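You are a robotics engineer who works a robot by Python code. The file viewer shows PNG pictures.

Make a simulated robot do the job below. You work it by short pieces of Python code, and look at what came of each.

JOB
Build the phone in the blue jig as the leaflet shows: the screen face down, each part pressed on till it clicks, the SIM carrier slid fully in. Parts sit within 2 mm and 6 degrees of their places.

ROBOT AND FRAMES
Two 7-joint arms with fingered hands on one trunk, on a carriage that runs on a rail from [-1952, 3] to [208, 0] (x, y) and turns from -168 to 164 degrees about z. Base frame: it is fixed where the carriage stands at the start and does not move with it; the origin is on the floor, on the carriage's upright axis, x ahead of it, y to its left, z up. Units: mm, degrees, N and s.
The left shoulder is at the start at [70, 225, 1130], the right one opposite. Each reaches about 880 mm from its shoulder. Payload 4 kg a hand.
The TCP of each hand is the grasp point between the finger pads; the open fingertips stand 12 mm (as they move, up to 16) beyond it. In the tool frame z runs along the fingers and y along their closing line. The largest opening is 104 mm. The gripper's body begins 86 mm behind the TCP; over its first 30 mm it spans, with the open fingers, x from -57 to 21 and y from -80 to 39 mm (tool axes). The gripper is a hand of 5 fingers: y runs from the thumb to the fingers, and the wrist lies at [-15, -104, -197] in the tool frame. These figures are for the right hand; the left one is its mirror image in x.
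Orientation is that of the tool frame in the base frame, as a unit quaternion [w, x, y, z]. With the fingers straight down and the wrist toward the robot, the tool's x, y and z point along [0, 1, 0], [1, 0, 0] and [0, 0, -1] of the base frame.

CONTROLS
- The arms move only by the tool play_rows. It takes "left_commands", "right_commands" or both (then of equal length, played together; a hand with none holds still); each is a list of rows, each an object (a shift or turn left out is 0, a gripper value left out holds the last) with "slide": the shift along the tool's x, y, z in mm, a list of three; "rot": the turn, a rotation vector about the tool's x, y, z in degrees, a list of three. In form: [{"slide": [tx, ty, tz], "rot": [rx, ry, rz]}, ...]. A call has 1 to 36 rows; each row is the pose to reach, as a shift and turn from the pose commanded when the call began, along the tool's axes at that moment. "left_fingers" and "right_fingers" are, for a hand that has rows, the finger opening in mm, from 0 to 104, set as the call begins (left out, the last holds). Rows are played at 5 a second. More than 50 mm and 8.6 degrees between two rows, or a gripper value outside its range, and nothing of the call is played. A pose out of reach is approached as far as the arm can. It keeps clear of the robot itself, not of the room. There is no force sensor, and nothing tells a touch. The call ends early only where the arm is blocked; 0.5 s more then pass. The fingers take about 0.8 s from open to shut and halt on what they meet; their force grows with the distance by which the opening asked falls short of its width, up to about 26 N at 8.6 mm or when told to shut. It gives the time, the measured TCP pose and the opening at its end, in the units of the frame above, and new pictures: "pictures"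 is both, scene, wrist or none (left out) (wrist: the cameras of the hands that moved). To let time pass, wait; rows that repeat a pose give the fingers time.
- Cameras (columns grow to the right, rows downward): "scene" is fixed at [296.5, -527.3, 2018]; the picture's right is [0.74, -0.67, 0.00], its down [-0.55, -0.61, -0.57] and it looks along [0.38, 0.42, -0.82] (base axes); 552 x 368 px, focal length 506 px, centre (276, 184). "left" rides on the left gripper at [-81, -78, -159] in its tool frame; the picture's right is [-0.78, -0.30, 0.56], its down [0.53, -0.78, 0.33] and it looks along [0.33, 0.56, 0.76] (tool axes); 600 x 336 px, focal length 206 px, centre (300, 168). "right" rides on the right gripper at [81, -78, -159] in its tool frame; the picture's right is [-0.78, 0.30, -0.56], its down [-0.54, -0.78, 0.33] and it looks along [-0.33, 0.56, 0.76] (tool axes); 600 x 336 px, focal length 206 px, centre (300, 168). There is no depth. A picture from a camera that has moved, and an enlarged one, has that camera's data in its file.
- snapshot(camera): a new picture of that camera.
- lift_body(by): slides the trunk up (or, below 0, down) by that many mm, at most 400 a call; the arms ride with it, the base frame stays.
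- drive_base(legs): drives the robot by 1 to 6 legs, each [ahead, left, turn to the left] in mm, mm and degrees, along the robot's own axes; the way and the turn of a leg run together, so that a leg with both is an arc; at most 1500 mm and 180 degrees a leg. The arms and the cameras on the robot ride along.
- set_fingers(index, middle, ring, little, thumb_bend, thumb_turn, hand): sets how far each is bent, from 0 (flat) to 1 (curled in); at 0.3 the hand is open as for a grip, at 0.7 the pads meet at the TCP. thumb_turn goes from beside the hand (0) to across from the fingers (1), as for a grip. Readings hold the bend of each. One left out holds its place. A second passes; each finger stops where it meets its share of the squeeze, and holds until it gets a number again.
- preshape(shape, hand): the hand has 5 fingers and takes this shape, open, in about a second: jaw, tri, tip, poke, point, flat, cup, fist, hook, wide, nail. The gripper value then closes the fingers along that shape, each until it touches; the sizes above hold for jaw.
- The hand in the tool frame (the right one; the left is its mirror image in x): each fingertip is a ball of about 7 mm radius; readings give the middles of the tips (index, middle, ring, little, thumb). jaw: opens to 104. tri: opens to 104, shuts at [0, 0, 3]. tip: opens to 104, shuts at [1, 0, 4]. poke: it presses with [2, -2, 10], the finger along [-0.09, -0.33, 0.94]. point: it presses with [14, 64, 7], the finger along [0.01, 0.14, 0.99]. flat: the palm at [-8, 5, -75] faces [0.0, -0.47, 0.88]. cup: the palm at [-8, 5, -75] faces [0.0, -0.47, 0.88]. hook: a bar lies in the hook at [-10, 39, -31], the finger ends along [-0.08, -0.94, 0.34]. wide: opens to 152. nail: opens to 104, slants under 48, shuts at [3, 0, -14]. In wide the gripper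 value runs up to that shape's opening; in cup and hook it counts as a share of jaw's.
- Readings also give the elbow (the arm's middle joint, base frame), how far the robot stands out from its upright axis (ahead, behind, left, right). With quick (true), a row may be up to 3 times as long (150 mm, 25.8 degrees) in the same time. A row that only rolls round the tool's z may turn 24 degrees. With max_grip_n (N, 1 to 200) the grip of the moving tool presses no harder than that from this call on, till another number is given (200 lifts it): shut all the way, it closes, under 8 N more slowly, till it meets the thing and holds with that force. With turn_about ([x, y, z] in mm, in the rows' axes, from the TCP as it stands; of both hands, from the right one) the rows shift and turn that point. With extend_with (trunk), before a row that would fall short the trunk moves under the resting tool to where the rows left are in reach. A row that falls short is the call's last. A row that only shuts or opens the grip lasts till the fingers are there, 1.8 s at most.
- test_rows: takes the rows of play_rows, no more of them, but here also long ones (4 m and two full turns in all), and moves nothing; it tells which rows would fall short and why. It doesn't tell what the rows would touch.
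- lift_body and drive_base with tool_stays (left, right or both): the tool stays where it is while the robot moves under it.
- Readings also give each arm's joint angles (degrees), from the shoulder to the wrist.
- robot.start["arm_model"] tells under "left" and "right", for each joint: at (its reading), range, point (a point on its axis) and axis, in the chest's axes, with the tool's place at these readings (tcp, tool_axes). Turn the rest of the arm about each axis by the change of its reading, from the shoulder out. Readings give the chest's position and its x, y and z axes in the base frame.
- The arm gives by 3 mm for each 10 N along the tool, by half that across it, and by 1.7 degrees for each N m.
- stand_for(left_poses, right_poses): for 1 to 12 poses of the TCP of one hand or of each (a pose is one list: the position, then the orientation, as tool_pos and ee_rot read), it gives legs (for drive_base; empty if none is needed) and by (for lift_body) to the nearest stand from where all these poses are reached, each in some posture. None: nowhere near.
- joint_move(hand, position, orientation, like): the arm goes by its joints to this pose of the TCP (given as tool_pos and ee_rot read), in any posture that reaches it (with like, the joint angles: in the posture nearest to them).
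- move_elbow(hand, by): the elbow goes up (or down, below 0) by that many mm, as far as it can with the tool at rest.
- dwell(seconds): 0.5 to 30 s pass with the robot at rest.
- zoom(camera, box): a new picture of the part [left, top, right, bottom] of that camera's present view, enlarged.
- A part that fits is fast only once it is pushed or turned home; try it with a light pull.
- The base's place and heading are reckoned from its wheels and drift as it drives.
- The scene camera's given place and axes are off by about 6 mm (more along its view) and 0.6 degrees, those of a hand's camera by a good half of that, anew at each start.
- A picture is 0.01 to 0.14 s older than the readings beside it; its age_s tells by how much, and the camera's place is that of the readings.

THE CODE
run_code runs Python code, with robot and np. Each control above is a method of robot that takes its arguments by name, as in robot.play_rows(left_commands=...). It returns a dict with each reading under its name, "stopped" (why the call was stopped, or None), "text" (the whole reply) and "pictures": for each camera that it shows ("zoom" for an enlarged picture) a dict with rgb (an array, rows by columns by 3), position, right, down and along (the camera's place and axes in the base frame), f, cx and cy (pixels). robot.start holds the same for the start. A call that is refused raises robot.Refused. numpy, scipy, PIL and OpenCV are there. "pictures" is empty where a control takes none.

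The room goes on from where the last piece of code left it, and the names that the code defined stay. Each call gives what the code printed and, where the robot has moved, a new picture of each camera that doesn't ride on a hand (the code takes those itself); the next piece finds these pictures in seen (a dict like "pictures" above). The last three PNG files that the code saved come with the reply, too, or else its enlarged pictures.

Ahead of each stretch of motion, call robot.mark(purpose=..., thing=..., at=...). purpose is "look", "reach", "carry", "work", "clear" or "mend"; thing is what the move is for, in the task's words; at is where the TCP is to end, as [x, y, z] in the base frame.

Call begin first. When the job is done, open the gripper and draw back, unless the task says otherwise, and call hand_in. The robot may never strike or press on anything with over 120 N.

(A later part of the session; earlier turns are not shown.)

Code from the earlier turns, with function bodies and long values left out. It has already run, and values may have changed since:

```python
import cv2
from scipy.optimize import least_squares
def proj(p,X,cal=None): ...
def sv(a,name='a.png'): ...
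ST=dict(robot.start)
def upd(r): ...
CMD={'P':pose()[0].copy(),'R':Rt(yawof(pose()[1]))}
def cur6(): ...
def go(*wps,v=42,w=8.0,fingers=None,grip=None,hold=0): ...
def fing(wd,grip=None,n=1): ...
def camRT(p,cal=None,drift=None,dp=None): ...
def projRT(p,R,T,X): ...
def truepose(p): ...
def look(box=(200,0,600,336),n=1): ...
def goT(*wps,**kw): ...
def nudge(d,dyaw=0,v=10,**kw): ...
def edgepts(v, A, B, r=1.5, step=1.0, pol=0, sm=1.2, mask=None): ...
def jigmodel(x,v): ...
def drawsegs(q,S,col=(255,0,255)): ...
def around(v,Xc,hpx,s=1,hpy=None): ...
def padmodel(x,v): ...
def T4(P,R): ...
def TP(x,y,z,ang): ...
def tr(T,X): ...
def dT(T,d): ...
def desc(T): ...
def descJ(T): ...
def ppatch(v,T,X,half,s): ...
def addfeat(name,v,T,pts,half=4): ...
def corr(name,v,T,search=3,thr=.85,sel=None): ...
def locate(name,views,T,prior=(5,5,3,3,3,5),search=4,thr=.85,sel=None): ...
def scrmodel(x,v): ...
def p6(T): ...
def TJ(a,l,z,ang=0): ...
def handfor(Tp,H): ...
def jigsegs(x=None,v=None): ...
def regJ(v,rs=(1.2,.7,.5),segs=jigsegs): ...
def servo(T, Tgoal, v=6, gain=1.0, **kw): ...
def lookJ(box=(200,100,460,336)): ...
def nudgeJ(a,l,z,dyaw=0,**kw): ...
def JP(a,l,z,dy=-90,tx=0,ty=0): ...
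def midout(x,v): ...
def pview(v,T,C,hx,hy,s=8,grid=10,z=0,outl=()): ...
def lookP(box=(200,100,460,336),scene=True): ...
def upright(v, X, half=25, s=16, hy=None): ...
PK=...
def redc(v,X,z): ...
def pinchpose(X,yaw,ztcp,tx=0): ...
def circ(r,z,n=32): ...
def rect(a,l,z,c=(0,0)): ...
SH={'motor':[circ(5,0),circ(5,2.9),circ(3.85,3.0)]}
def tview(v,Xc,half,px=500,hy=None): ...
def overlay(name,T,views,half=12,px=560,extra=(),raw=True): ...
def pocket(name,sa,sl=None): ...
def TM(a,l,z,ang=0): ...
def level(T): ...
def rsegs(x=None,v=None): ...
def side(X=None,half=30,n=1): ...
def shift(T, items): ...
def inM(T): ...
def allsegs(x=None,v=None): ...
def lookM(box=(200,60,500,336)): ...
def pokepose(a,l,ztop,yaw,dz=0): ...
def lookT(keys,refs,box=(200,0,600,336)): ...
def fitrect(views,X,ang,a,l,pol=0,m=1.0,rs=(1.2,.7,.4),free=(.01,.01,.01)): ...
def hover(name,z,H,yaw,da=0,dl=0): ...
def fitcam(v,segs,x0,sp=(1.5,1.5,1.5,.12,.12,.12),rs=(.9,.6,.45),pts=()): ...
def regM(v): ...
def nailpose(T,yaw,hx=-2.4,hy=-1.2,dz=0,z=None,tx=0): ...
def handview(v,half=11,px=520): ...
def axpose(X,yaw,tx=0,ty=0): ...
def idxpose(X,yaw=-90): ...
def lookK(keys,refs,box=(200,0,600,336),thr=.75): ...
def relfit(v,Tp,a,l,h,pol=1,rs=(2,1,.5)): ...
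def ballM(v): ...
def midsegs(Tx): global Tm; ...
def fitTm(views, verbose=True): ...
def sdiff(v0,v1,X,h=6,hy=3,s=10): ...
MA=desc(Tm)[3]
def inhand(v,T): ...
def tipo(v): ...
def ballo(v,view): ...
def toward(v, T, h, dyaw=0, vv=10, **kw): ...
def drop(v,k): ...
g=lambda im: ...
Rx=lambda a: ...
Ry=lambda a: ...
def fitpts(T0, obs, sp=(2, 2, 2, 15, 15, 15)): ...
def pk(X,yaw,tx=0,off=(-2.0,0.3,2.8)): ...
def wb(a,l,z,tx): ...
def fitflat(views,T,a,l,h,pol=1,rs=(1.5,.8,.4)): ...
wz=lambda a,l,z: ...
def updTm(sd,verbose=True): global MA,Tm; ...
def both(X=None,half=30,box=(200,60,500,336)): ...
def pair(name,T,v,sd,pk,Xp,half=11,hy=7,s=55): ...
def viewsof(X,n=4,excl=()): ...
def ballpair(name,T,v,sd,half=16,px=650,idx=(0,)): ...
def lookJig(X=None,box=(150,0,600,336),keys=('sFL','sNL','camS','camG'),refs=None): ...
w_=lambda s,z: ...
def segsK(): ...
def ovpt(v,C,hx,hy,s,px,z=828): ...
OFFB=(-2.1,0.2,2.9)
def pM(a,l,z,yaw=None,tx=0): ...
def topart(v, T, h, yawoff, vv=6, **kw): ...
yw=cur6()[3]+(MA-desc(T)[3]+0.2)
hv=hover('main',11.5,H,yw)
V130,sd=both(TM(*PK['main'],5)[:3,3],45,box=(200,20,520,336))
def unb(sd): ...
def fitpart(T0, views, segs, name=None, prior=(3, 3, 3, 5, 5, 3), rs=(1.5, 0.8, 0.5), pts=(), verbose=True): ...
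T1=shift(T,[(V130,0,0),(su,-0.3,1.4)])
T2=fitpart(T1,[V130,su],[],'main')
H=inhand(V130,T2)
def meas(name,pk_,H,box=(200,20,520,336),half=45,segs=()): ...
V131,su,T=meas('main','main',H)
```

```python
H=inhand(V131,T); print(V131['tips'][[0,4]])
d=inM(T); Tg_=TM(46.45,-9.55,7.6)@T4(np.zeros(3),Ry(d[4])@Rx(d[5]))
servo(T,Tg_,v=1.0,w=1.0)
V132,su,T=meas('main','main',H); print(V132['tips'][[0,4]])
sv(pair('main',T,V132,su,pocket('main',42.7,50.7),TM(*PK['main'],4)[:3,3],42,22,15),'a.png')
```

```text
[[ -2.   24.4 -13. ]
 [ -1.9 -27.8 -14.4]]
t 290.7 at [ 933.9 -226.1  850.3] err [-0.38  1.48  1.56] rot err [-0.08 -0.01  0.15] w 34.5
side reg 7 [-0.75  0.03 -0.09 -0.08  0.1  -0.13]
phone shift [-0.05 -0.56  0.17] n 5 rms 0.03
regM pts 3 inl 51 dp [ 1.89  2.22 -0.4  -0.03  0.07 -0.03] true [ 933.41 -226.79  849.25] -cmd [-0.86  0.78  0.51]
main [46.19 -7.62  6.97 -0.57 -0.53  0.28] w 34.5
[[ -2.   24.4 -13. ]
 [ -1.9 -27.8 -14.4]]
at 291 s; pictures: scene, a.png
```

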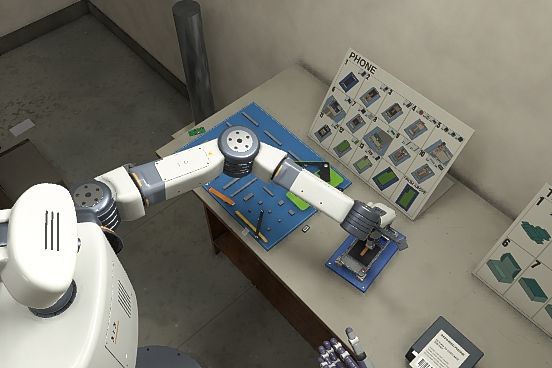

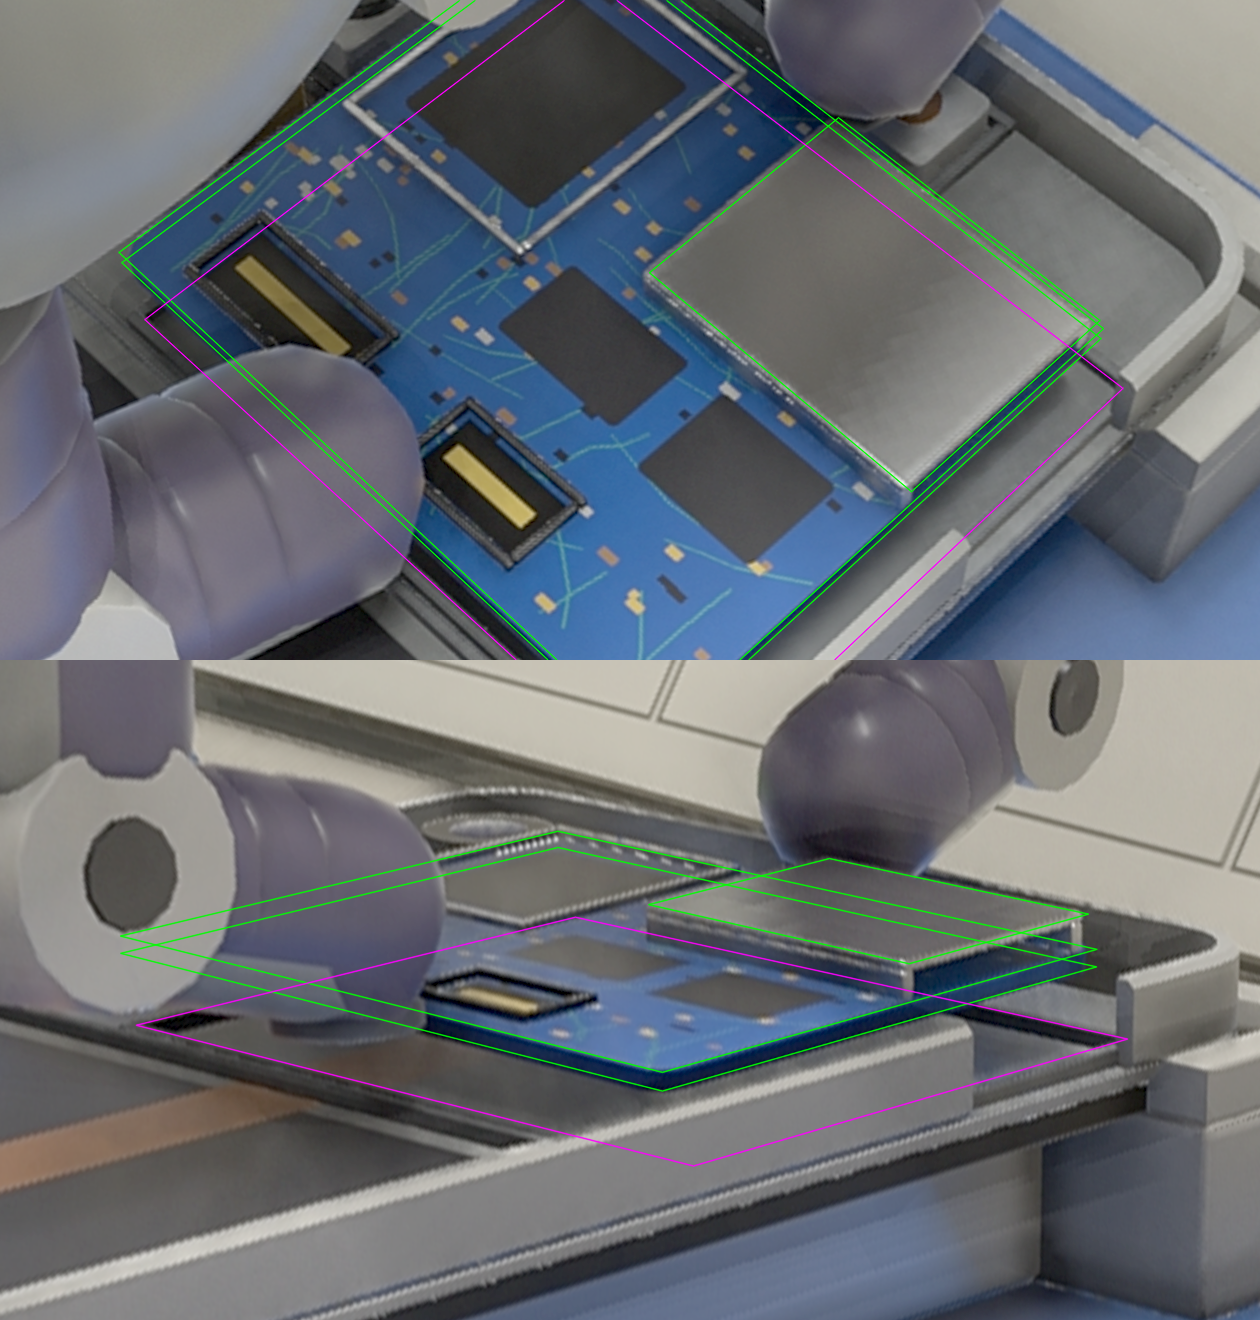

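```python
import inspect
H=inhand(V132,T)
v,su,T=meas('main','main',H); V133=v
print(cur6())
from PIL import Image
Image.fromarray(pair('main',T,v,su,pocket('main',42.7,50.7),TM(*PK['main'],4)[:3,3],42,22,15)).save('a.png')
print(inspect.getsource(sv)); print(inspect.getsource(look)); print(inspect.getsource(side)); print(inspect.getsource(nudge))
```

```text
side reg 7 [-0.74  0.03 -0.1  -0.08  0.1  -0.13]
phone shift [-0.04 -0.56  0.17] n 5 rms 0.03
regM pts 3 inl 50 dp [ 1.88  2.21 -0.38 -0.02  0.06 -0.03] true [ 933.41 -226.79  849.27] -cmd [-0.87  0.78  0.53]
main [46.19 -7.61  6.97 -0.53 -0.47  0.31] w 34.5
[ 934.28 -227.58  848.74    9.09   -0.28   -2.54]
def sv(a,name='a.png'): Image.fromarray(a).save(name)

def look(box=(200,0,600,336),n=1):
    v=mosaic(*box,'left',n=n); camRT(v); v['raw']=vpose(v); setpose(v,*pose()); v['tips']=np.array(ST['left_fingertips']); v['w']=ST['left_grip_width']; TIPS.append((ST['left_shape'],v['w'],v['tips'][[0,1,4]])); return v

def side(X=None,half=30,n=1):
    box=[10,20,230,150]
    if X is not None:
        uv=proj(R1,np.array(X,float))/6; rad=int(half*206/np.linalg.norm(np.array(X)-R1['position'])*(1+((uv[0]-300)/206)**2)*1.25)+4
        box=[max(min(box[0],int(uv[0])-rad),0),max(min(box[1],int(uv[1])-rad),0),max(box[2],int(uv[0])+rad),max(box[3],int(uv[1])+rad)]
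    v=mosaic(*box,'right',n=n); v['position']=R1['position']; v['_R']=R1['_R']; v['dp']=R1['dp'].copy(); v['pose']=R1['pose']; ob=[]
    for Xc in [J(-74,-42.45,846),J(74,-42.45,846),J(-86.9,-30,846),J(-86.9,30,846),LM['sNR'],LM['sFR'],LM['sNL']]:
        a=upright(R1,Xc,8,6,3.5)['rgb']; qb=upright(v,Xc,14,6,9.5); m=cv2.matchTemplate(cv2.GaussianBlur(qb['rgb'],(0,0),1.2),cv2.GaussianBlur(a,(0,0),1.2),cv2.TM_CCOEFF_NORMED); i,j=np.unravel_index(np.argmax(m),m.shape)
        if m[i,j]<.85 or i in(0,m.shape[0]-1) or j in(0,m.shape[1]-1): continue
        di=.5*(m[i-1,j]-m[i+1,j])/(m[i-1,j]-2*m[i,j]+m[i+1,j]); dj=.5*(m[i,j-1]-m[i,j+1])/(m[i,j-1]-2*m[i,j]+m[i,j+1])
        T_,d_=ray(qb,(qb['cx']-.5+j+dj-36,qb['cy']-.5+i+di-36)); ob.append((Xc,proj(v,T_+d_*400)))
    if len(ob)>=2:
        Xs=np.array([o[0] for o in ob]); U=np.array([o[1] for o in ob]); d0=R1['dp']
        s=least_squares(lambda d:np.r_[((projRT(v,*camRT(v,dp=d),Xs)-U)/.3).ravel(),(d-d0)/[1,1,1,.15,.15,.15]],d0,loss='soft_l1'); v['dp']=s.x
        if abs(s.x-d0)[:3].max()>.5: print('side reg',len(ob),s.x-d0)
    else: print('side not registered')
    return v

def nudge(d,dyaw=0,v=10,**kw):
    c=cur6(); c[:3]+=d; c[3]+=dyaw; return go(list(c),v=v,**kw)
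at 291 s; pictures: a.png
```

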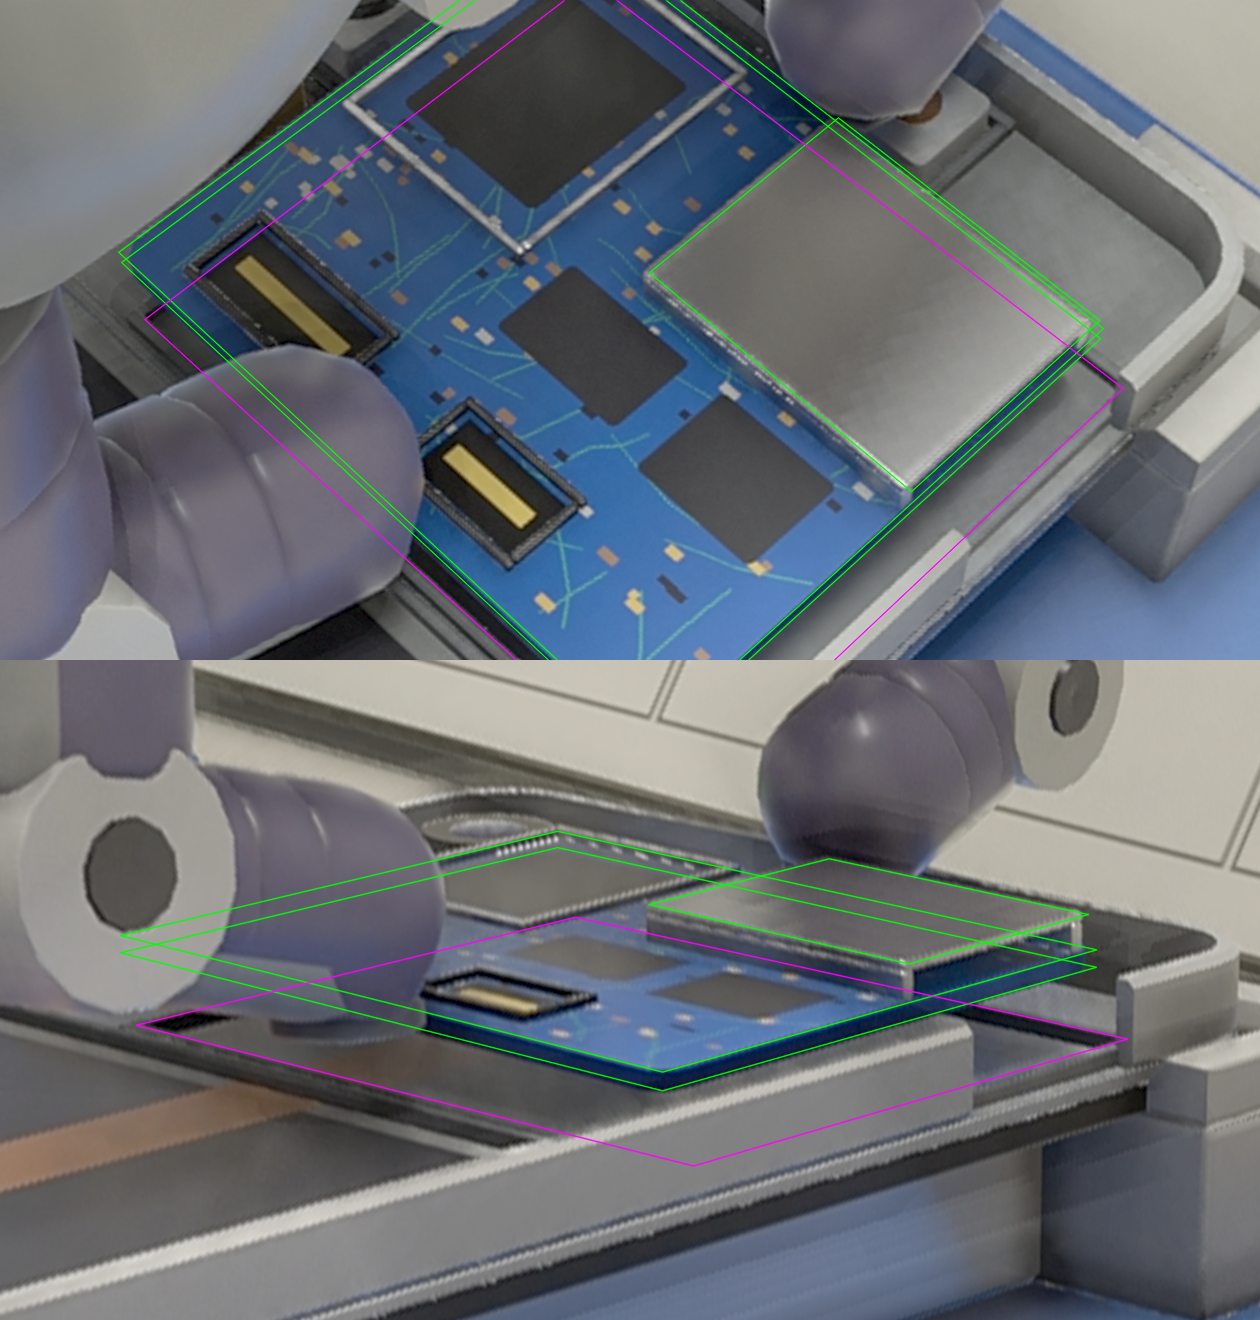

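```python
nudgeJ(0.2,-1.0,-0.3,0.4,v=4)
v,su,T=meas('main','main',H); V134=v
sv(pair('main',T,v,su,pocket('main',42.7,50.7),TM(*PK['main'],4)[:3,3],42,22,15))
```

```text
t 290.9 at [ 934.1 -226.2  850.3] err [-0.52  2.34  1.86] rot err [-0.08 -0.01 -0.25] w 34.5
side reg 7 [-0.8   0.05 -0.2  -0.07  0.09 -0.14]
phone shift [-0.05 -0.56  0.17] n 5 rms 0.04
regM pts 3 inl 51 dp [ 1.96  2.12  0.   -0.03  0.06 -0.05] true [ 933.67 -226.97  849.65] -cmd [-0.95  1.57  1.21]
main [46.47 -7.82  7.31 -0.7  -0.65  0.37] w 34.5
at 291 s; pictures: scene, a.png
```

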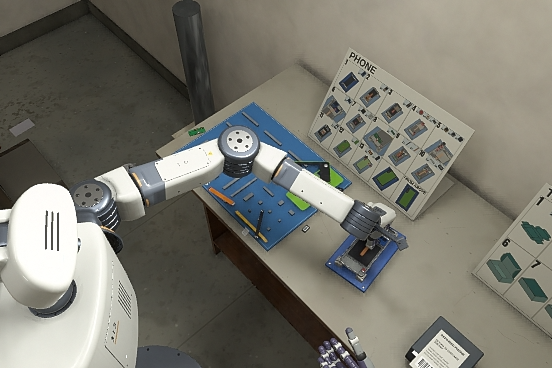

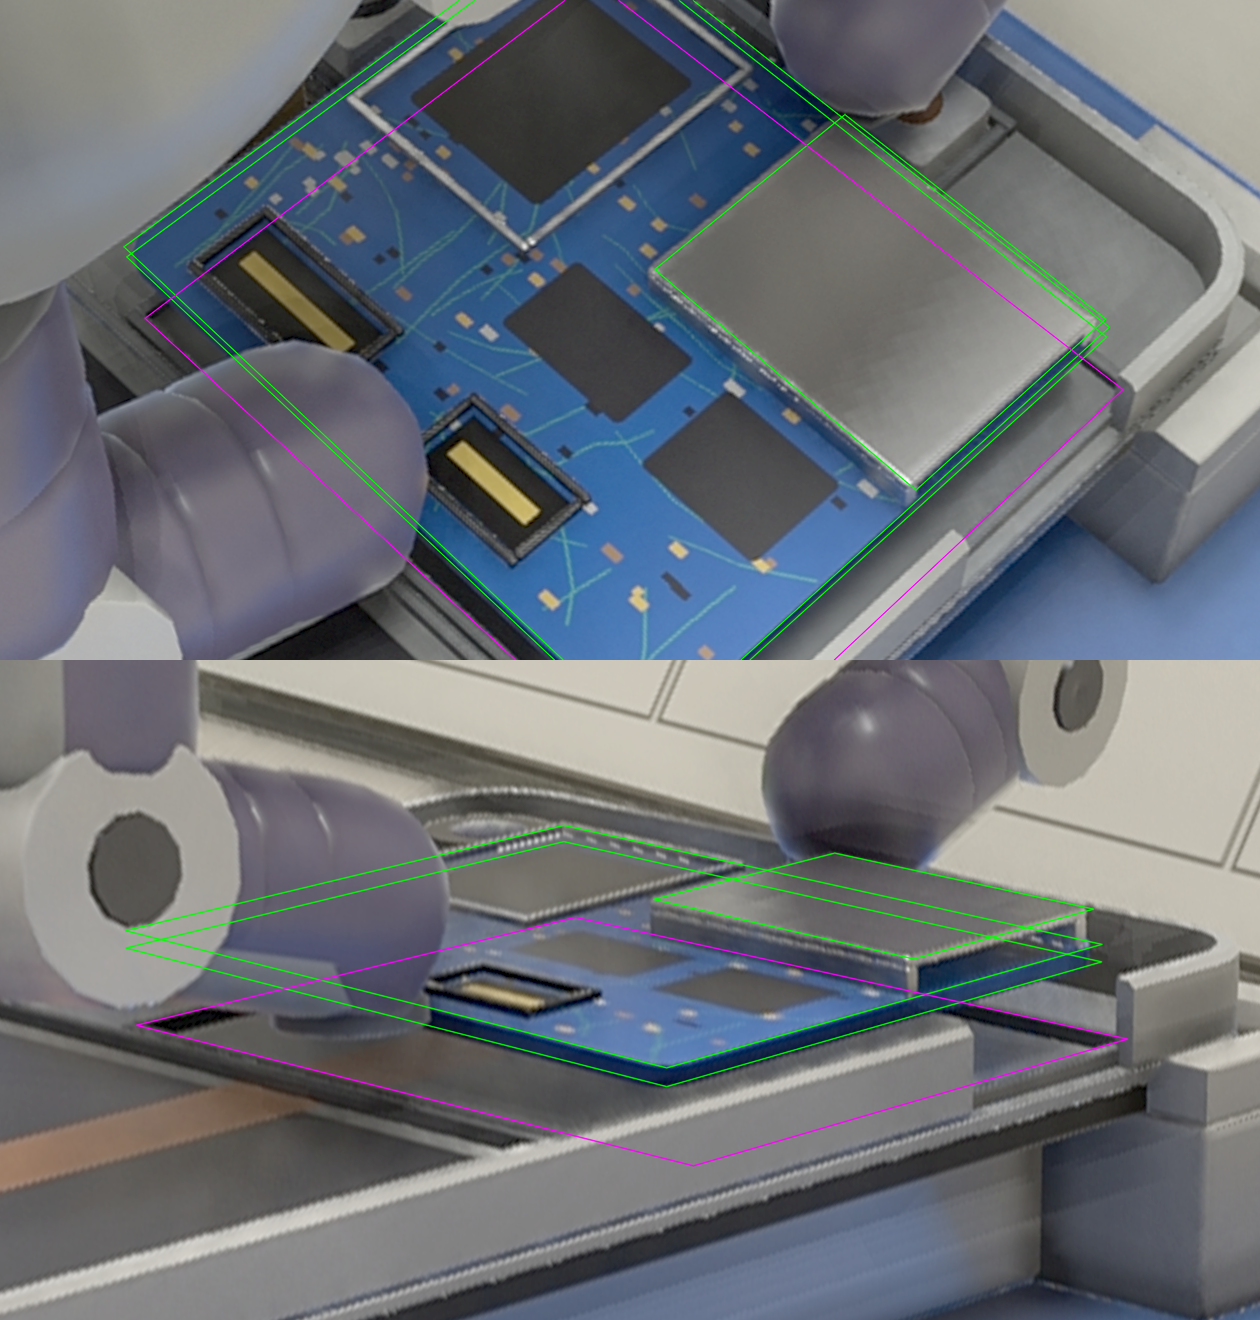

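```python
nudgeJ(0.0,-1.3,-1.1,0.4,v=4)
v,su,T=meas('main','main',H); V135=v
sv(pair('main',T,v,su,pocket('main',42.7,50.7),TM(*PK['main'],4)[:3,3],42,22,15))
```

```text
t 291.6 at [ 933.8 -229.4  847. ] err [-1.    0.43 -0.34] rot err [ 0.08  0.02 -0.08] w 34.5
side reg 7 [-0.85  0.03 -0.24 -0.07  0.09 -0.15]
phone shift [-0.06 -0.56  0.21] n 5 rms 0.03
regM pts 3 inl 52 dp [ 0.1   0.63  0.54 -0.01  0.09 -0.07] true [ 933.9  -228.77  847.54] -cmd [-0.9   1.05  0.2 ]
main [46.48 -9.59  5.03 -0.21 -0.36  0.51] w 34.5
at 292 s; pictures: scene, a.png
```

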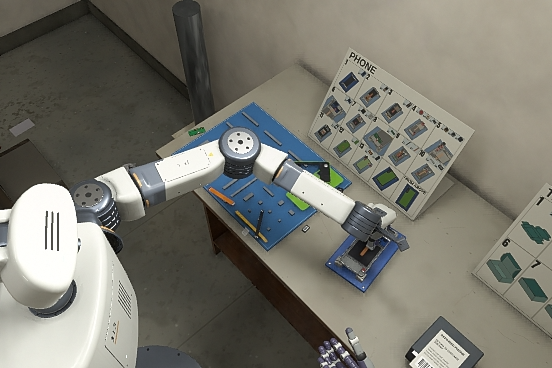

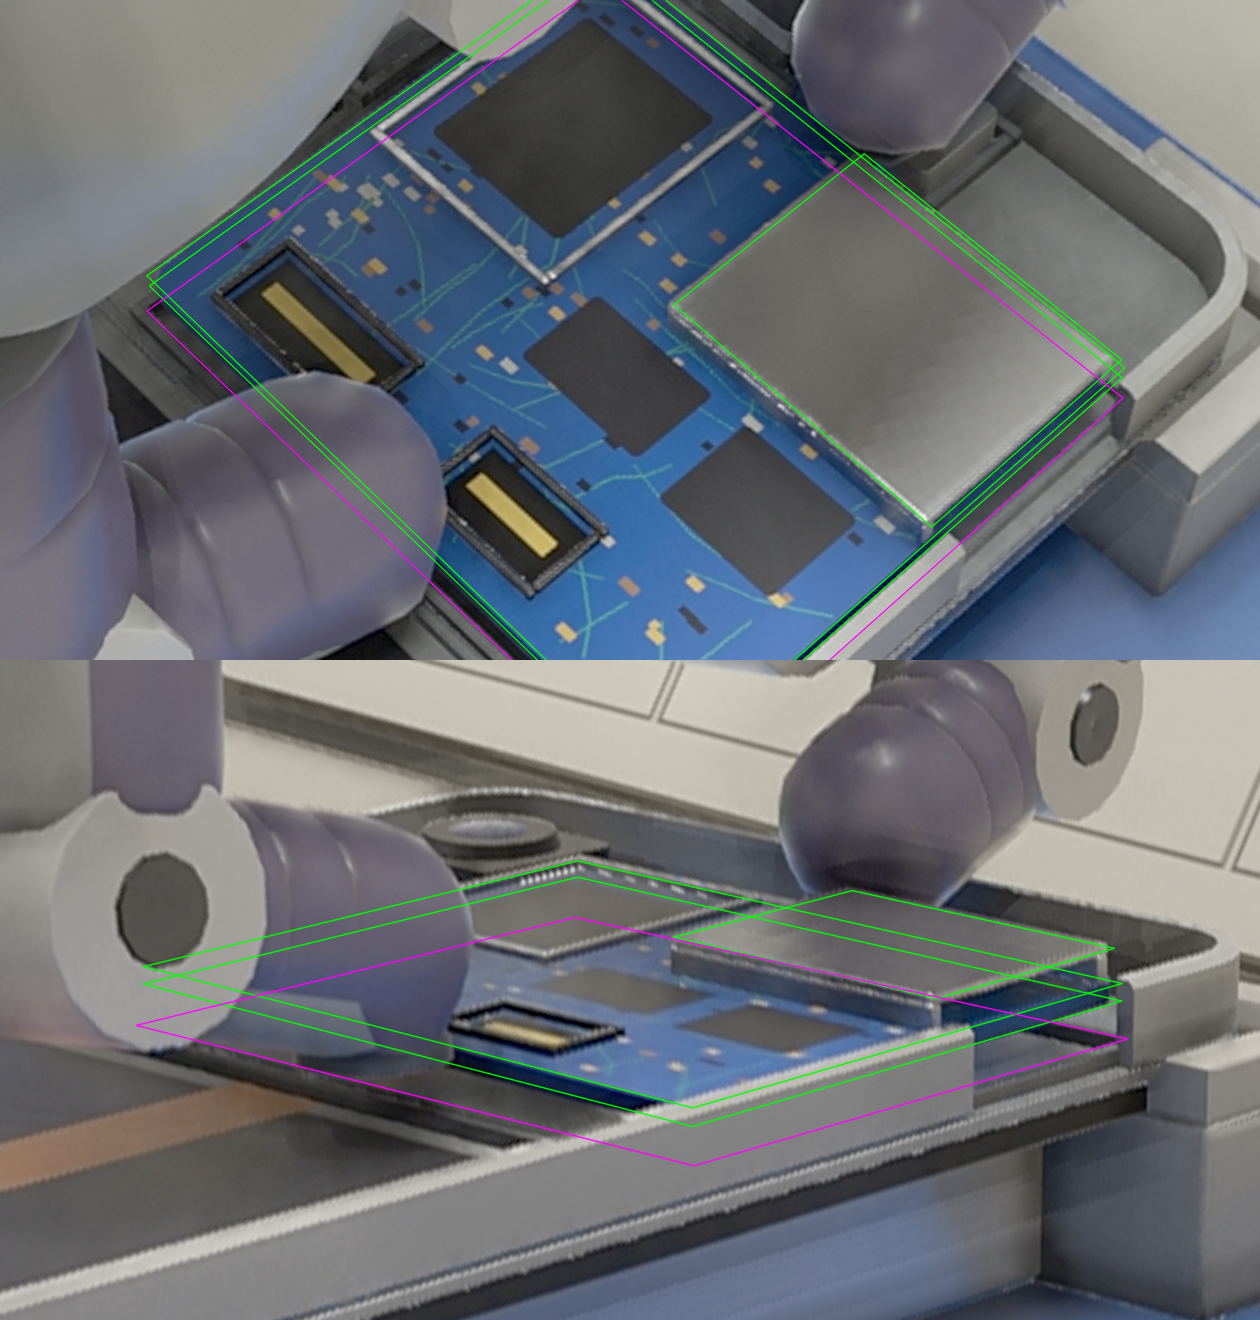

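```python
robot.mark(purpose='clear',thing='mainboard',at=[float(x) for x in CMD['P']+[0,0,25]])
fing(41.5,n=2)
T_=T
v,sd=both(TM(*PK['main'],5)[:3,3],45,box=(200,20,520,336)); su=unb(sd); V136=v
T=fitpart(TM(*PK['main'],2.5),[v,su],(),'main',verbose=False); print(inM(T))
sv(pair('main',T,v,su,pocket('main',42.7,50.7),TM(*PK['main'],4)[:3,3],42,22,15))
```

```text
w 41.0 [[-1.9, 28.3, -12.7], [8.4, -3.2, -47.5], [25.5, -7.8, -56.4], [35.7, -10.0, -63.0], [-1.5, -29.1, -14.5]] [-1.    0.43 -0.14]
side reg 7 [-0.74 -0.   -0.1  -0.08  0.1  -0.12]
phone shift [-0.04 -0.53  0.18] n 5 rms 0.03
regM pts 3 inl 49 dp [ 0.11  0.65  0.37  0.07  0.1  -0.03] true [ 933.91 -228.75  847.57] -cmd [-0.89  1.07  0.23]
[46.78 -8.92  2.27  0.22 -0.47  0.29]
at 293 s; pictures: scene, a.png
```

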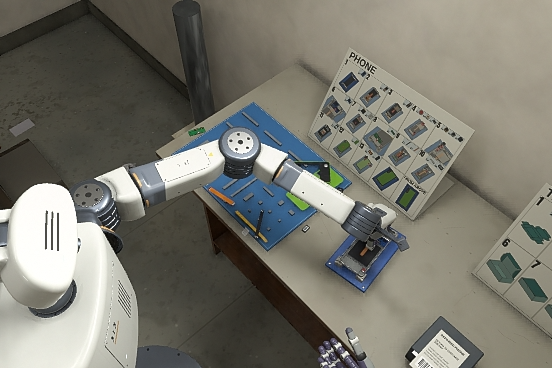

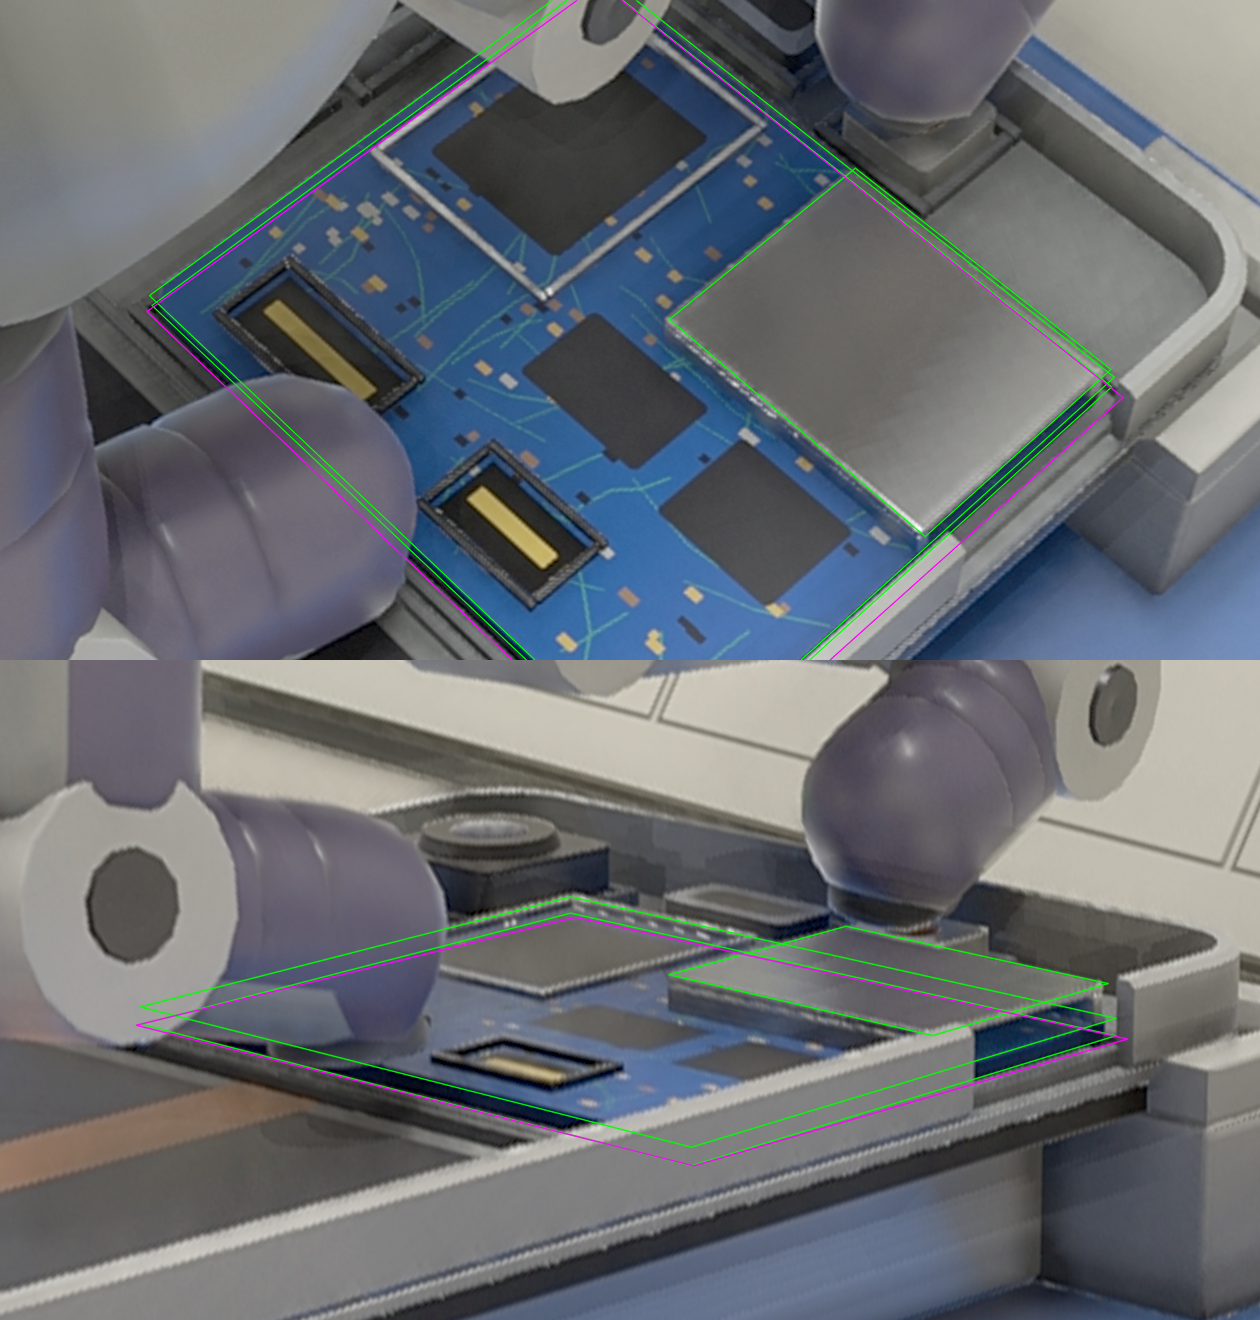

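```python
yw=9
P1=pM(46.6-4.2,-9.3+1.2,2.3+7+14)
print(cur6(),P1)
c=cur6(); c[2]+=10
go(list(c),P1,v=16)
upd(robot.preshape(shape='poke',hand='left'))
v,sd=both(TM(*PK['main'],5)[:3,3],45,box=(200,20,520,336)); su=unb(sd); V137=v; SD137=sd
T=fitpart(T,[v,su],(),'main',verbose=False); print(inM(T)); print(ballM(v))
sv(pair('main',T,v,su,pocket('main',42.7,50.7),TM(*PK['main'],4)[:3,3],42,22,15))
```

```text
[ 934.8  -229.83  847.34    9.89   -0.28   -2.54] [np.float64(928.9415873898452), np.float64(-226.85573826323665), np.float64(875.4997349358015), 9, 0]
t 293.9 at [ 927.2 -226.4  875.7] err [-1.74  0.46  0.2 ] rot err [-0.01  0.16  0.08] w 41.0
side reg 7 [-0.68 -0.19  0.01 -0.09  0.11 -0.1 ]
phone shift [-0.06 -0.53  0.21] n 6 rms 0.03
regM pts 6 inl 73 dp [ 0.87  0.6  -0.06  0.03  0.12 -0.05] true [ 927.97 -225.9   875.64] -cmd [-0.98  0.95  0.14]
[46.74 -9.11  2.39  0.26 -0.08  0.17]
[48.66 -6.14 21.12]
at 296 s; pictures: scene, a.png
```

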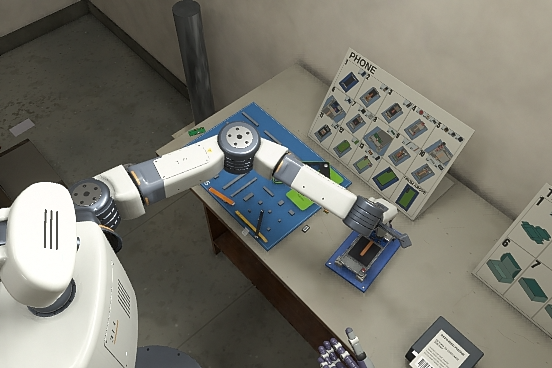

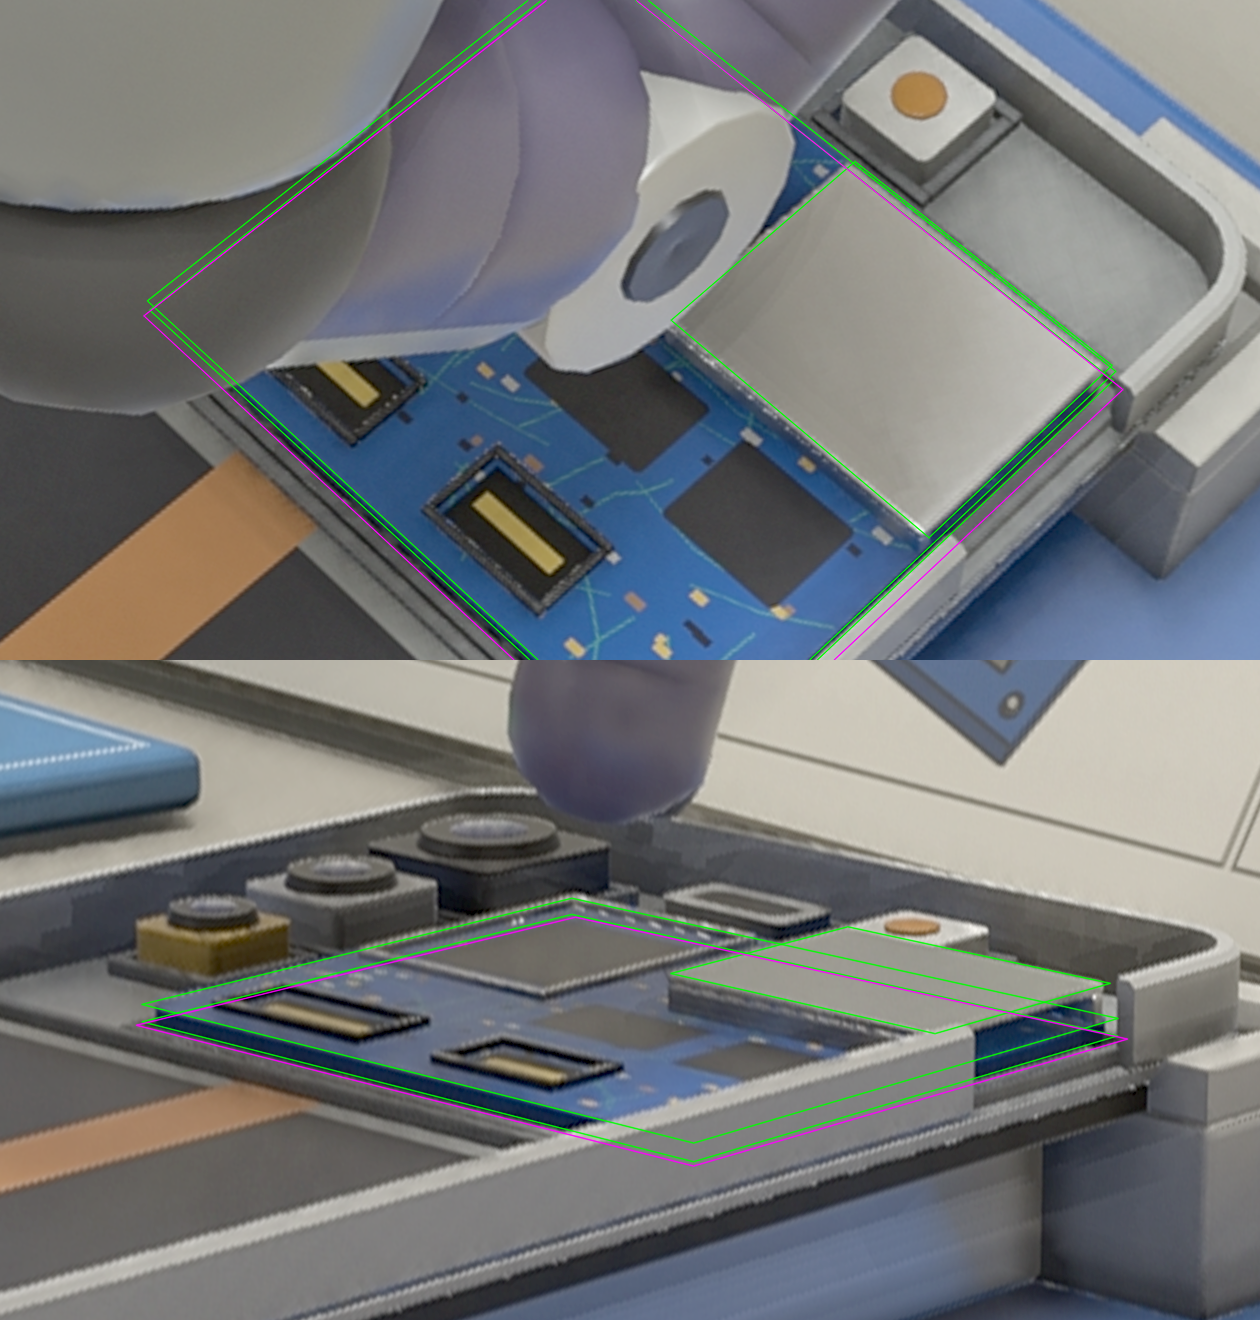

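```python
print(ST['left_fingertips'])
r=robot.snapshot(camera='right'); print([k for k in r.keys()]); print(r.get('left_fingertips'))
Pt,Rr=truepose(v); B=Pt+Rr@np.array(OFFB); print(inM(T4(B,np.eye(3)))[:3])
q=upright(su,TM(45,-8,12)[:3,3],25,25,16); q['rgb']=g(q['rgb'])
uv=proj(q,B); d=np.linalg.norm(B-q['position']); cv2.circle(q['rgb'],(int(uv[0]),int(uv[1])),int(7*q['f']/d),(0,255,0),1); sv(q['rgb'])
```

```text
[[-1.3, 7.3, 5.2], [9.0, -3.0, -43.3], [24.9, -8.3, -50.5], [38.1, -7.6, -55.6], [-11.1, 0.3, -38.1]]
['stopped', 'text', 'taken', 'pictures']
None
[41.57 -7.03 23.44]
at 296 s; pictures: a.png
```

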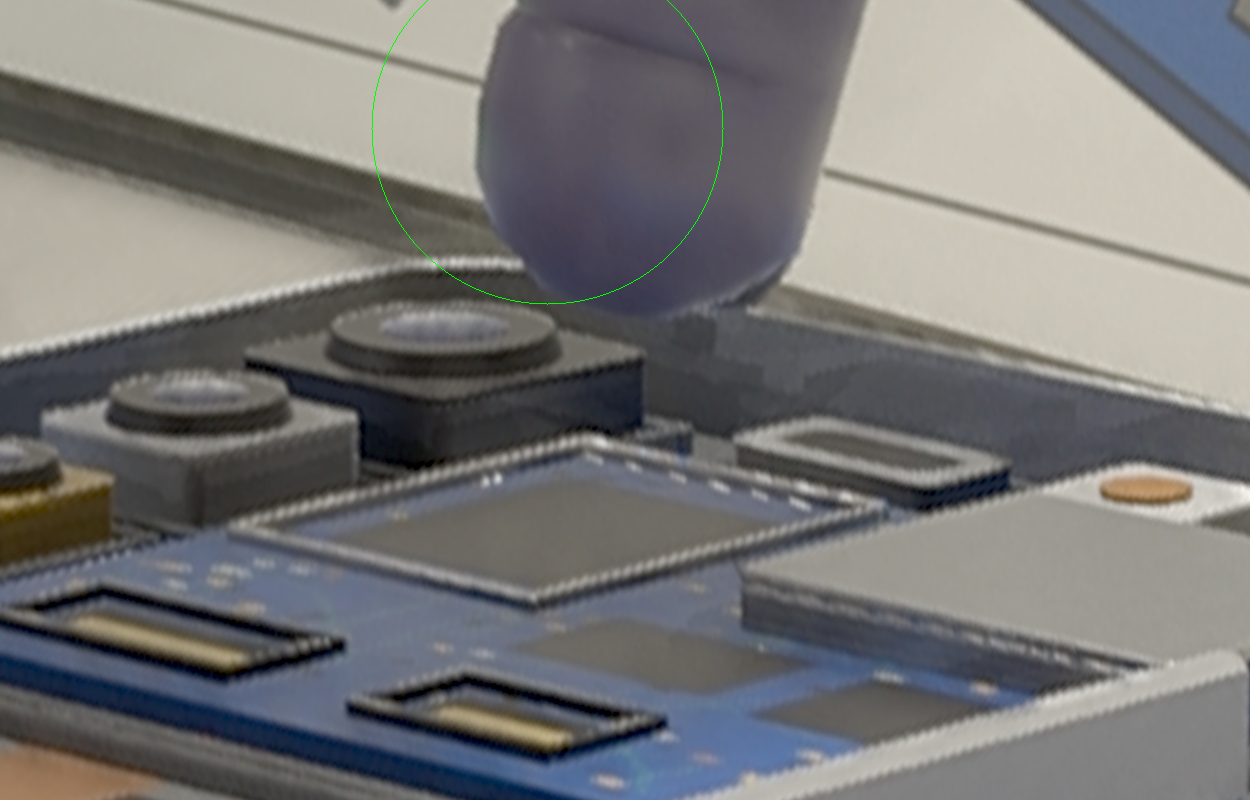

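```python
robot.mark(purpose='work',thing='mainboard',at=[float(x) for x in pM(43,-8.8,9.3)[:3]])
go(pM(43.2,-9.0,2.4+7+4.5),v=5,fingers=0,grip=26)
print(ST['left_fingertips'])
v,sd=both(TM(*PK['main'],5)[:3,3],45,box=(200,20,520,336)); su=unb(sd); V138=v; print(ballM(v))
q=upright(su,TM(45,-8,8)[:3,3],25,25,16); q['rgb']=g(q['rgb']); Pt,Rr=truepose(v); B=Pt+Rr@np.array(OFFB)
uv=proj(q,B); d=np.linalg.norm(B-q['position']); cv2.circle(q['rgb'],(int(uv[0]),int(uv[1])),int(7*q['f']/d),(0,255,0),1); sv(q['rgb'])
```

```text
t 296.5 at [ 929.1 -227.9  866.6] err [-0.73 -0.27  0.5 ] rot err [-0.1   0.24  0.08] w 0.0
[[-1.2, 0.4, 2.4], [9.1, -3.4, -47.3], [24.7, -6.8, -55.6], [38.6, -9.2, -61.0], [-6.1, -2.5, -41.7]]
side reg 7 [-0.64 -0.13 -0.04 -0.08  0.11 -0.1 ]
phone shift [-0.06 -0.53  0.19] n 6 rms 0.04
regM pts 6 inl 72 dp [ 0.2   1.33 -0.31  0.02  0.15 -0.03] true [ 929.3  -226.57  866.29] -cmd [-0.53  1.06  0.19]
[43.01 -6.97 14.59]
at 297 s; pictures: scene, a.png
```

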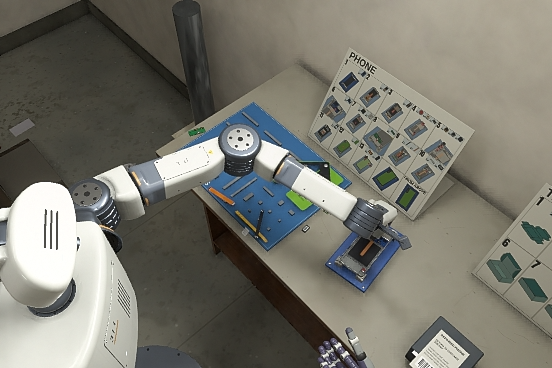

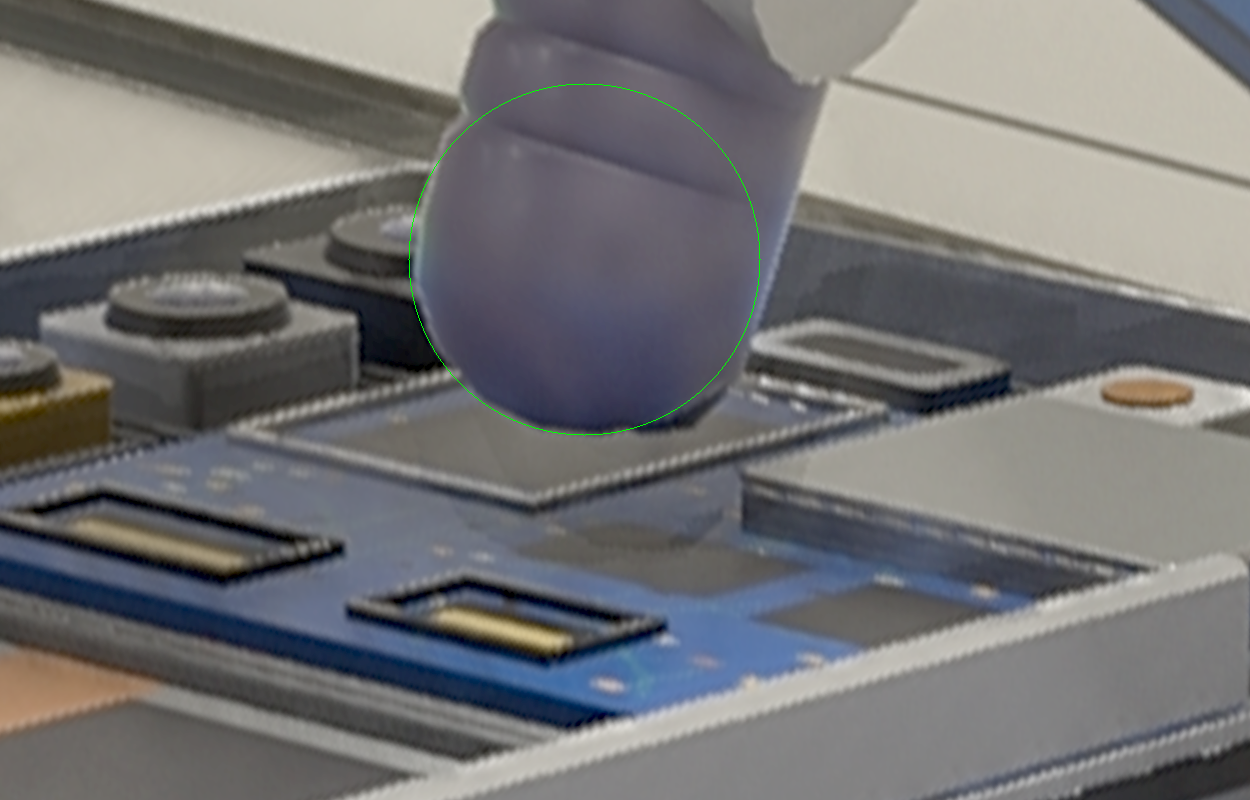

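```python
go(pM(43.2,-9.3,2.4+7-7.0),v=4,hold=1)
print(ST['left_fingertips'])
v,sd=both(TM(*PK['main'],5)[:3,3],45,box=(200,20,520,336)); su=unb(sd); V139=v; print(ballM(v))
T2=fitpart(T,[v,su],(),'main',verbose=False); print(inM(T2))
for p in [(-15.5,13.5,.5),(-15.5,-5.5,.5),(1.7,-25.3,2.7),(19.7,-25.3,2.7)]: print(p,sdiff(SD137,sd,tr(T,np.array(p)),5,2))
sv(pair('main',T2,v,su,pocket('main',42.7,50.7),TM(*PK['main'],4)[:3,3],42,22,15))
```

```text
t 297.7 at [ 929.9 -226.   860.9] err [0.05 1.95 6.3 ] rot err [-0.07 -0.09  0.08] w 0.0
[[-3.0, -2.2, 1.5], [9.1, -3.4, -47.3], [24.7, -6.8, -55.6], [38.6, -9.2, -61.0], [-6.1, -2.5, -41.7]]
side reg 7 [-1.68  0.38  0.76 -0.12  0.04 -0.12]
phone shift [-0.1  -0.29  0.29] n 6 rms 0.05
regM pts 6 inl 69 dp [ 0.23  0.04 -0.65  0.05  0.08 -0.02] true [ 930.13 -225.96  860.25] -cmd [0.28 1.99 5.65]
[41.39 -8.61  9.45]
[47.25 -9.82  1.1  -1.38 -3.05 -1.44]
(-15.5, 13.5, 0.5) [0.2  1.3  0.93]
(-15.5, -5.5, 0.5) [0.23 1.28 0.76]
(1.7, -25.3, 2.7) [-0.37  0.29  0.8 ]
(19.7, -25.3, 2.7) [-0.15  0.25  0.67]
at 298 s; pictures: scene, a.png
```

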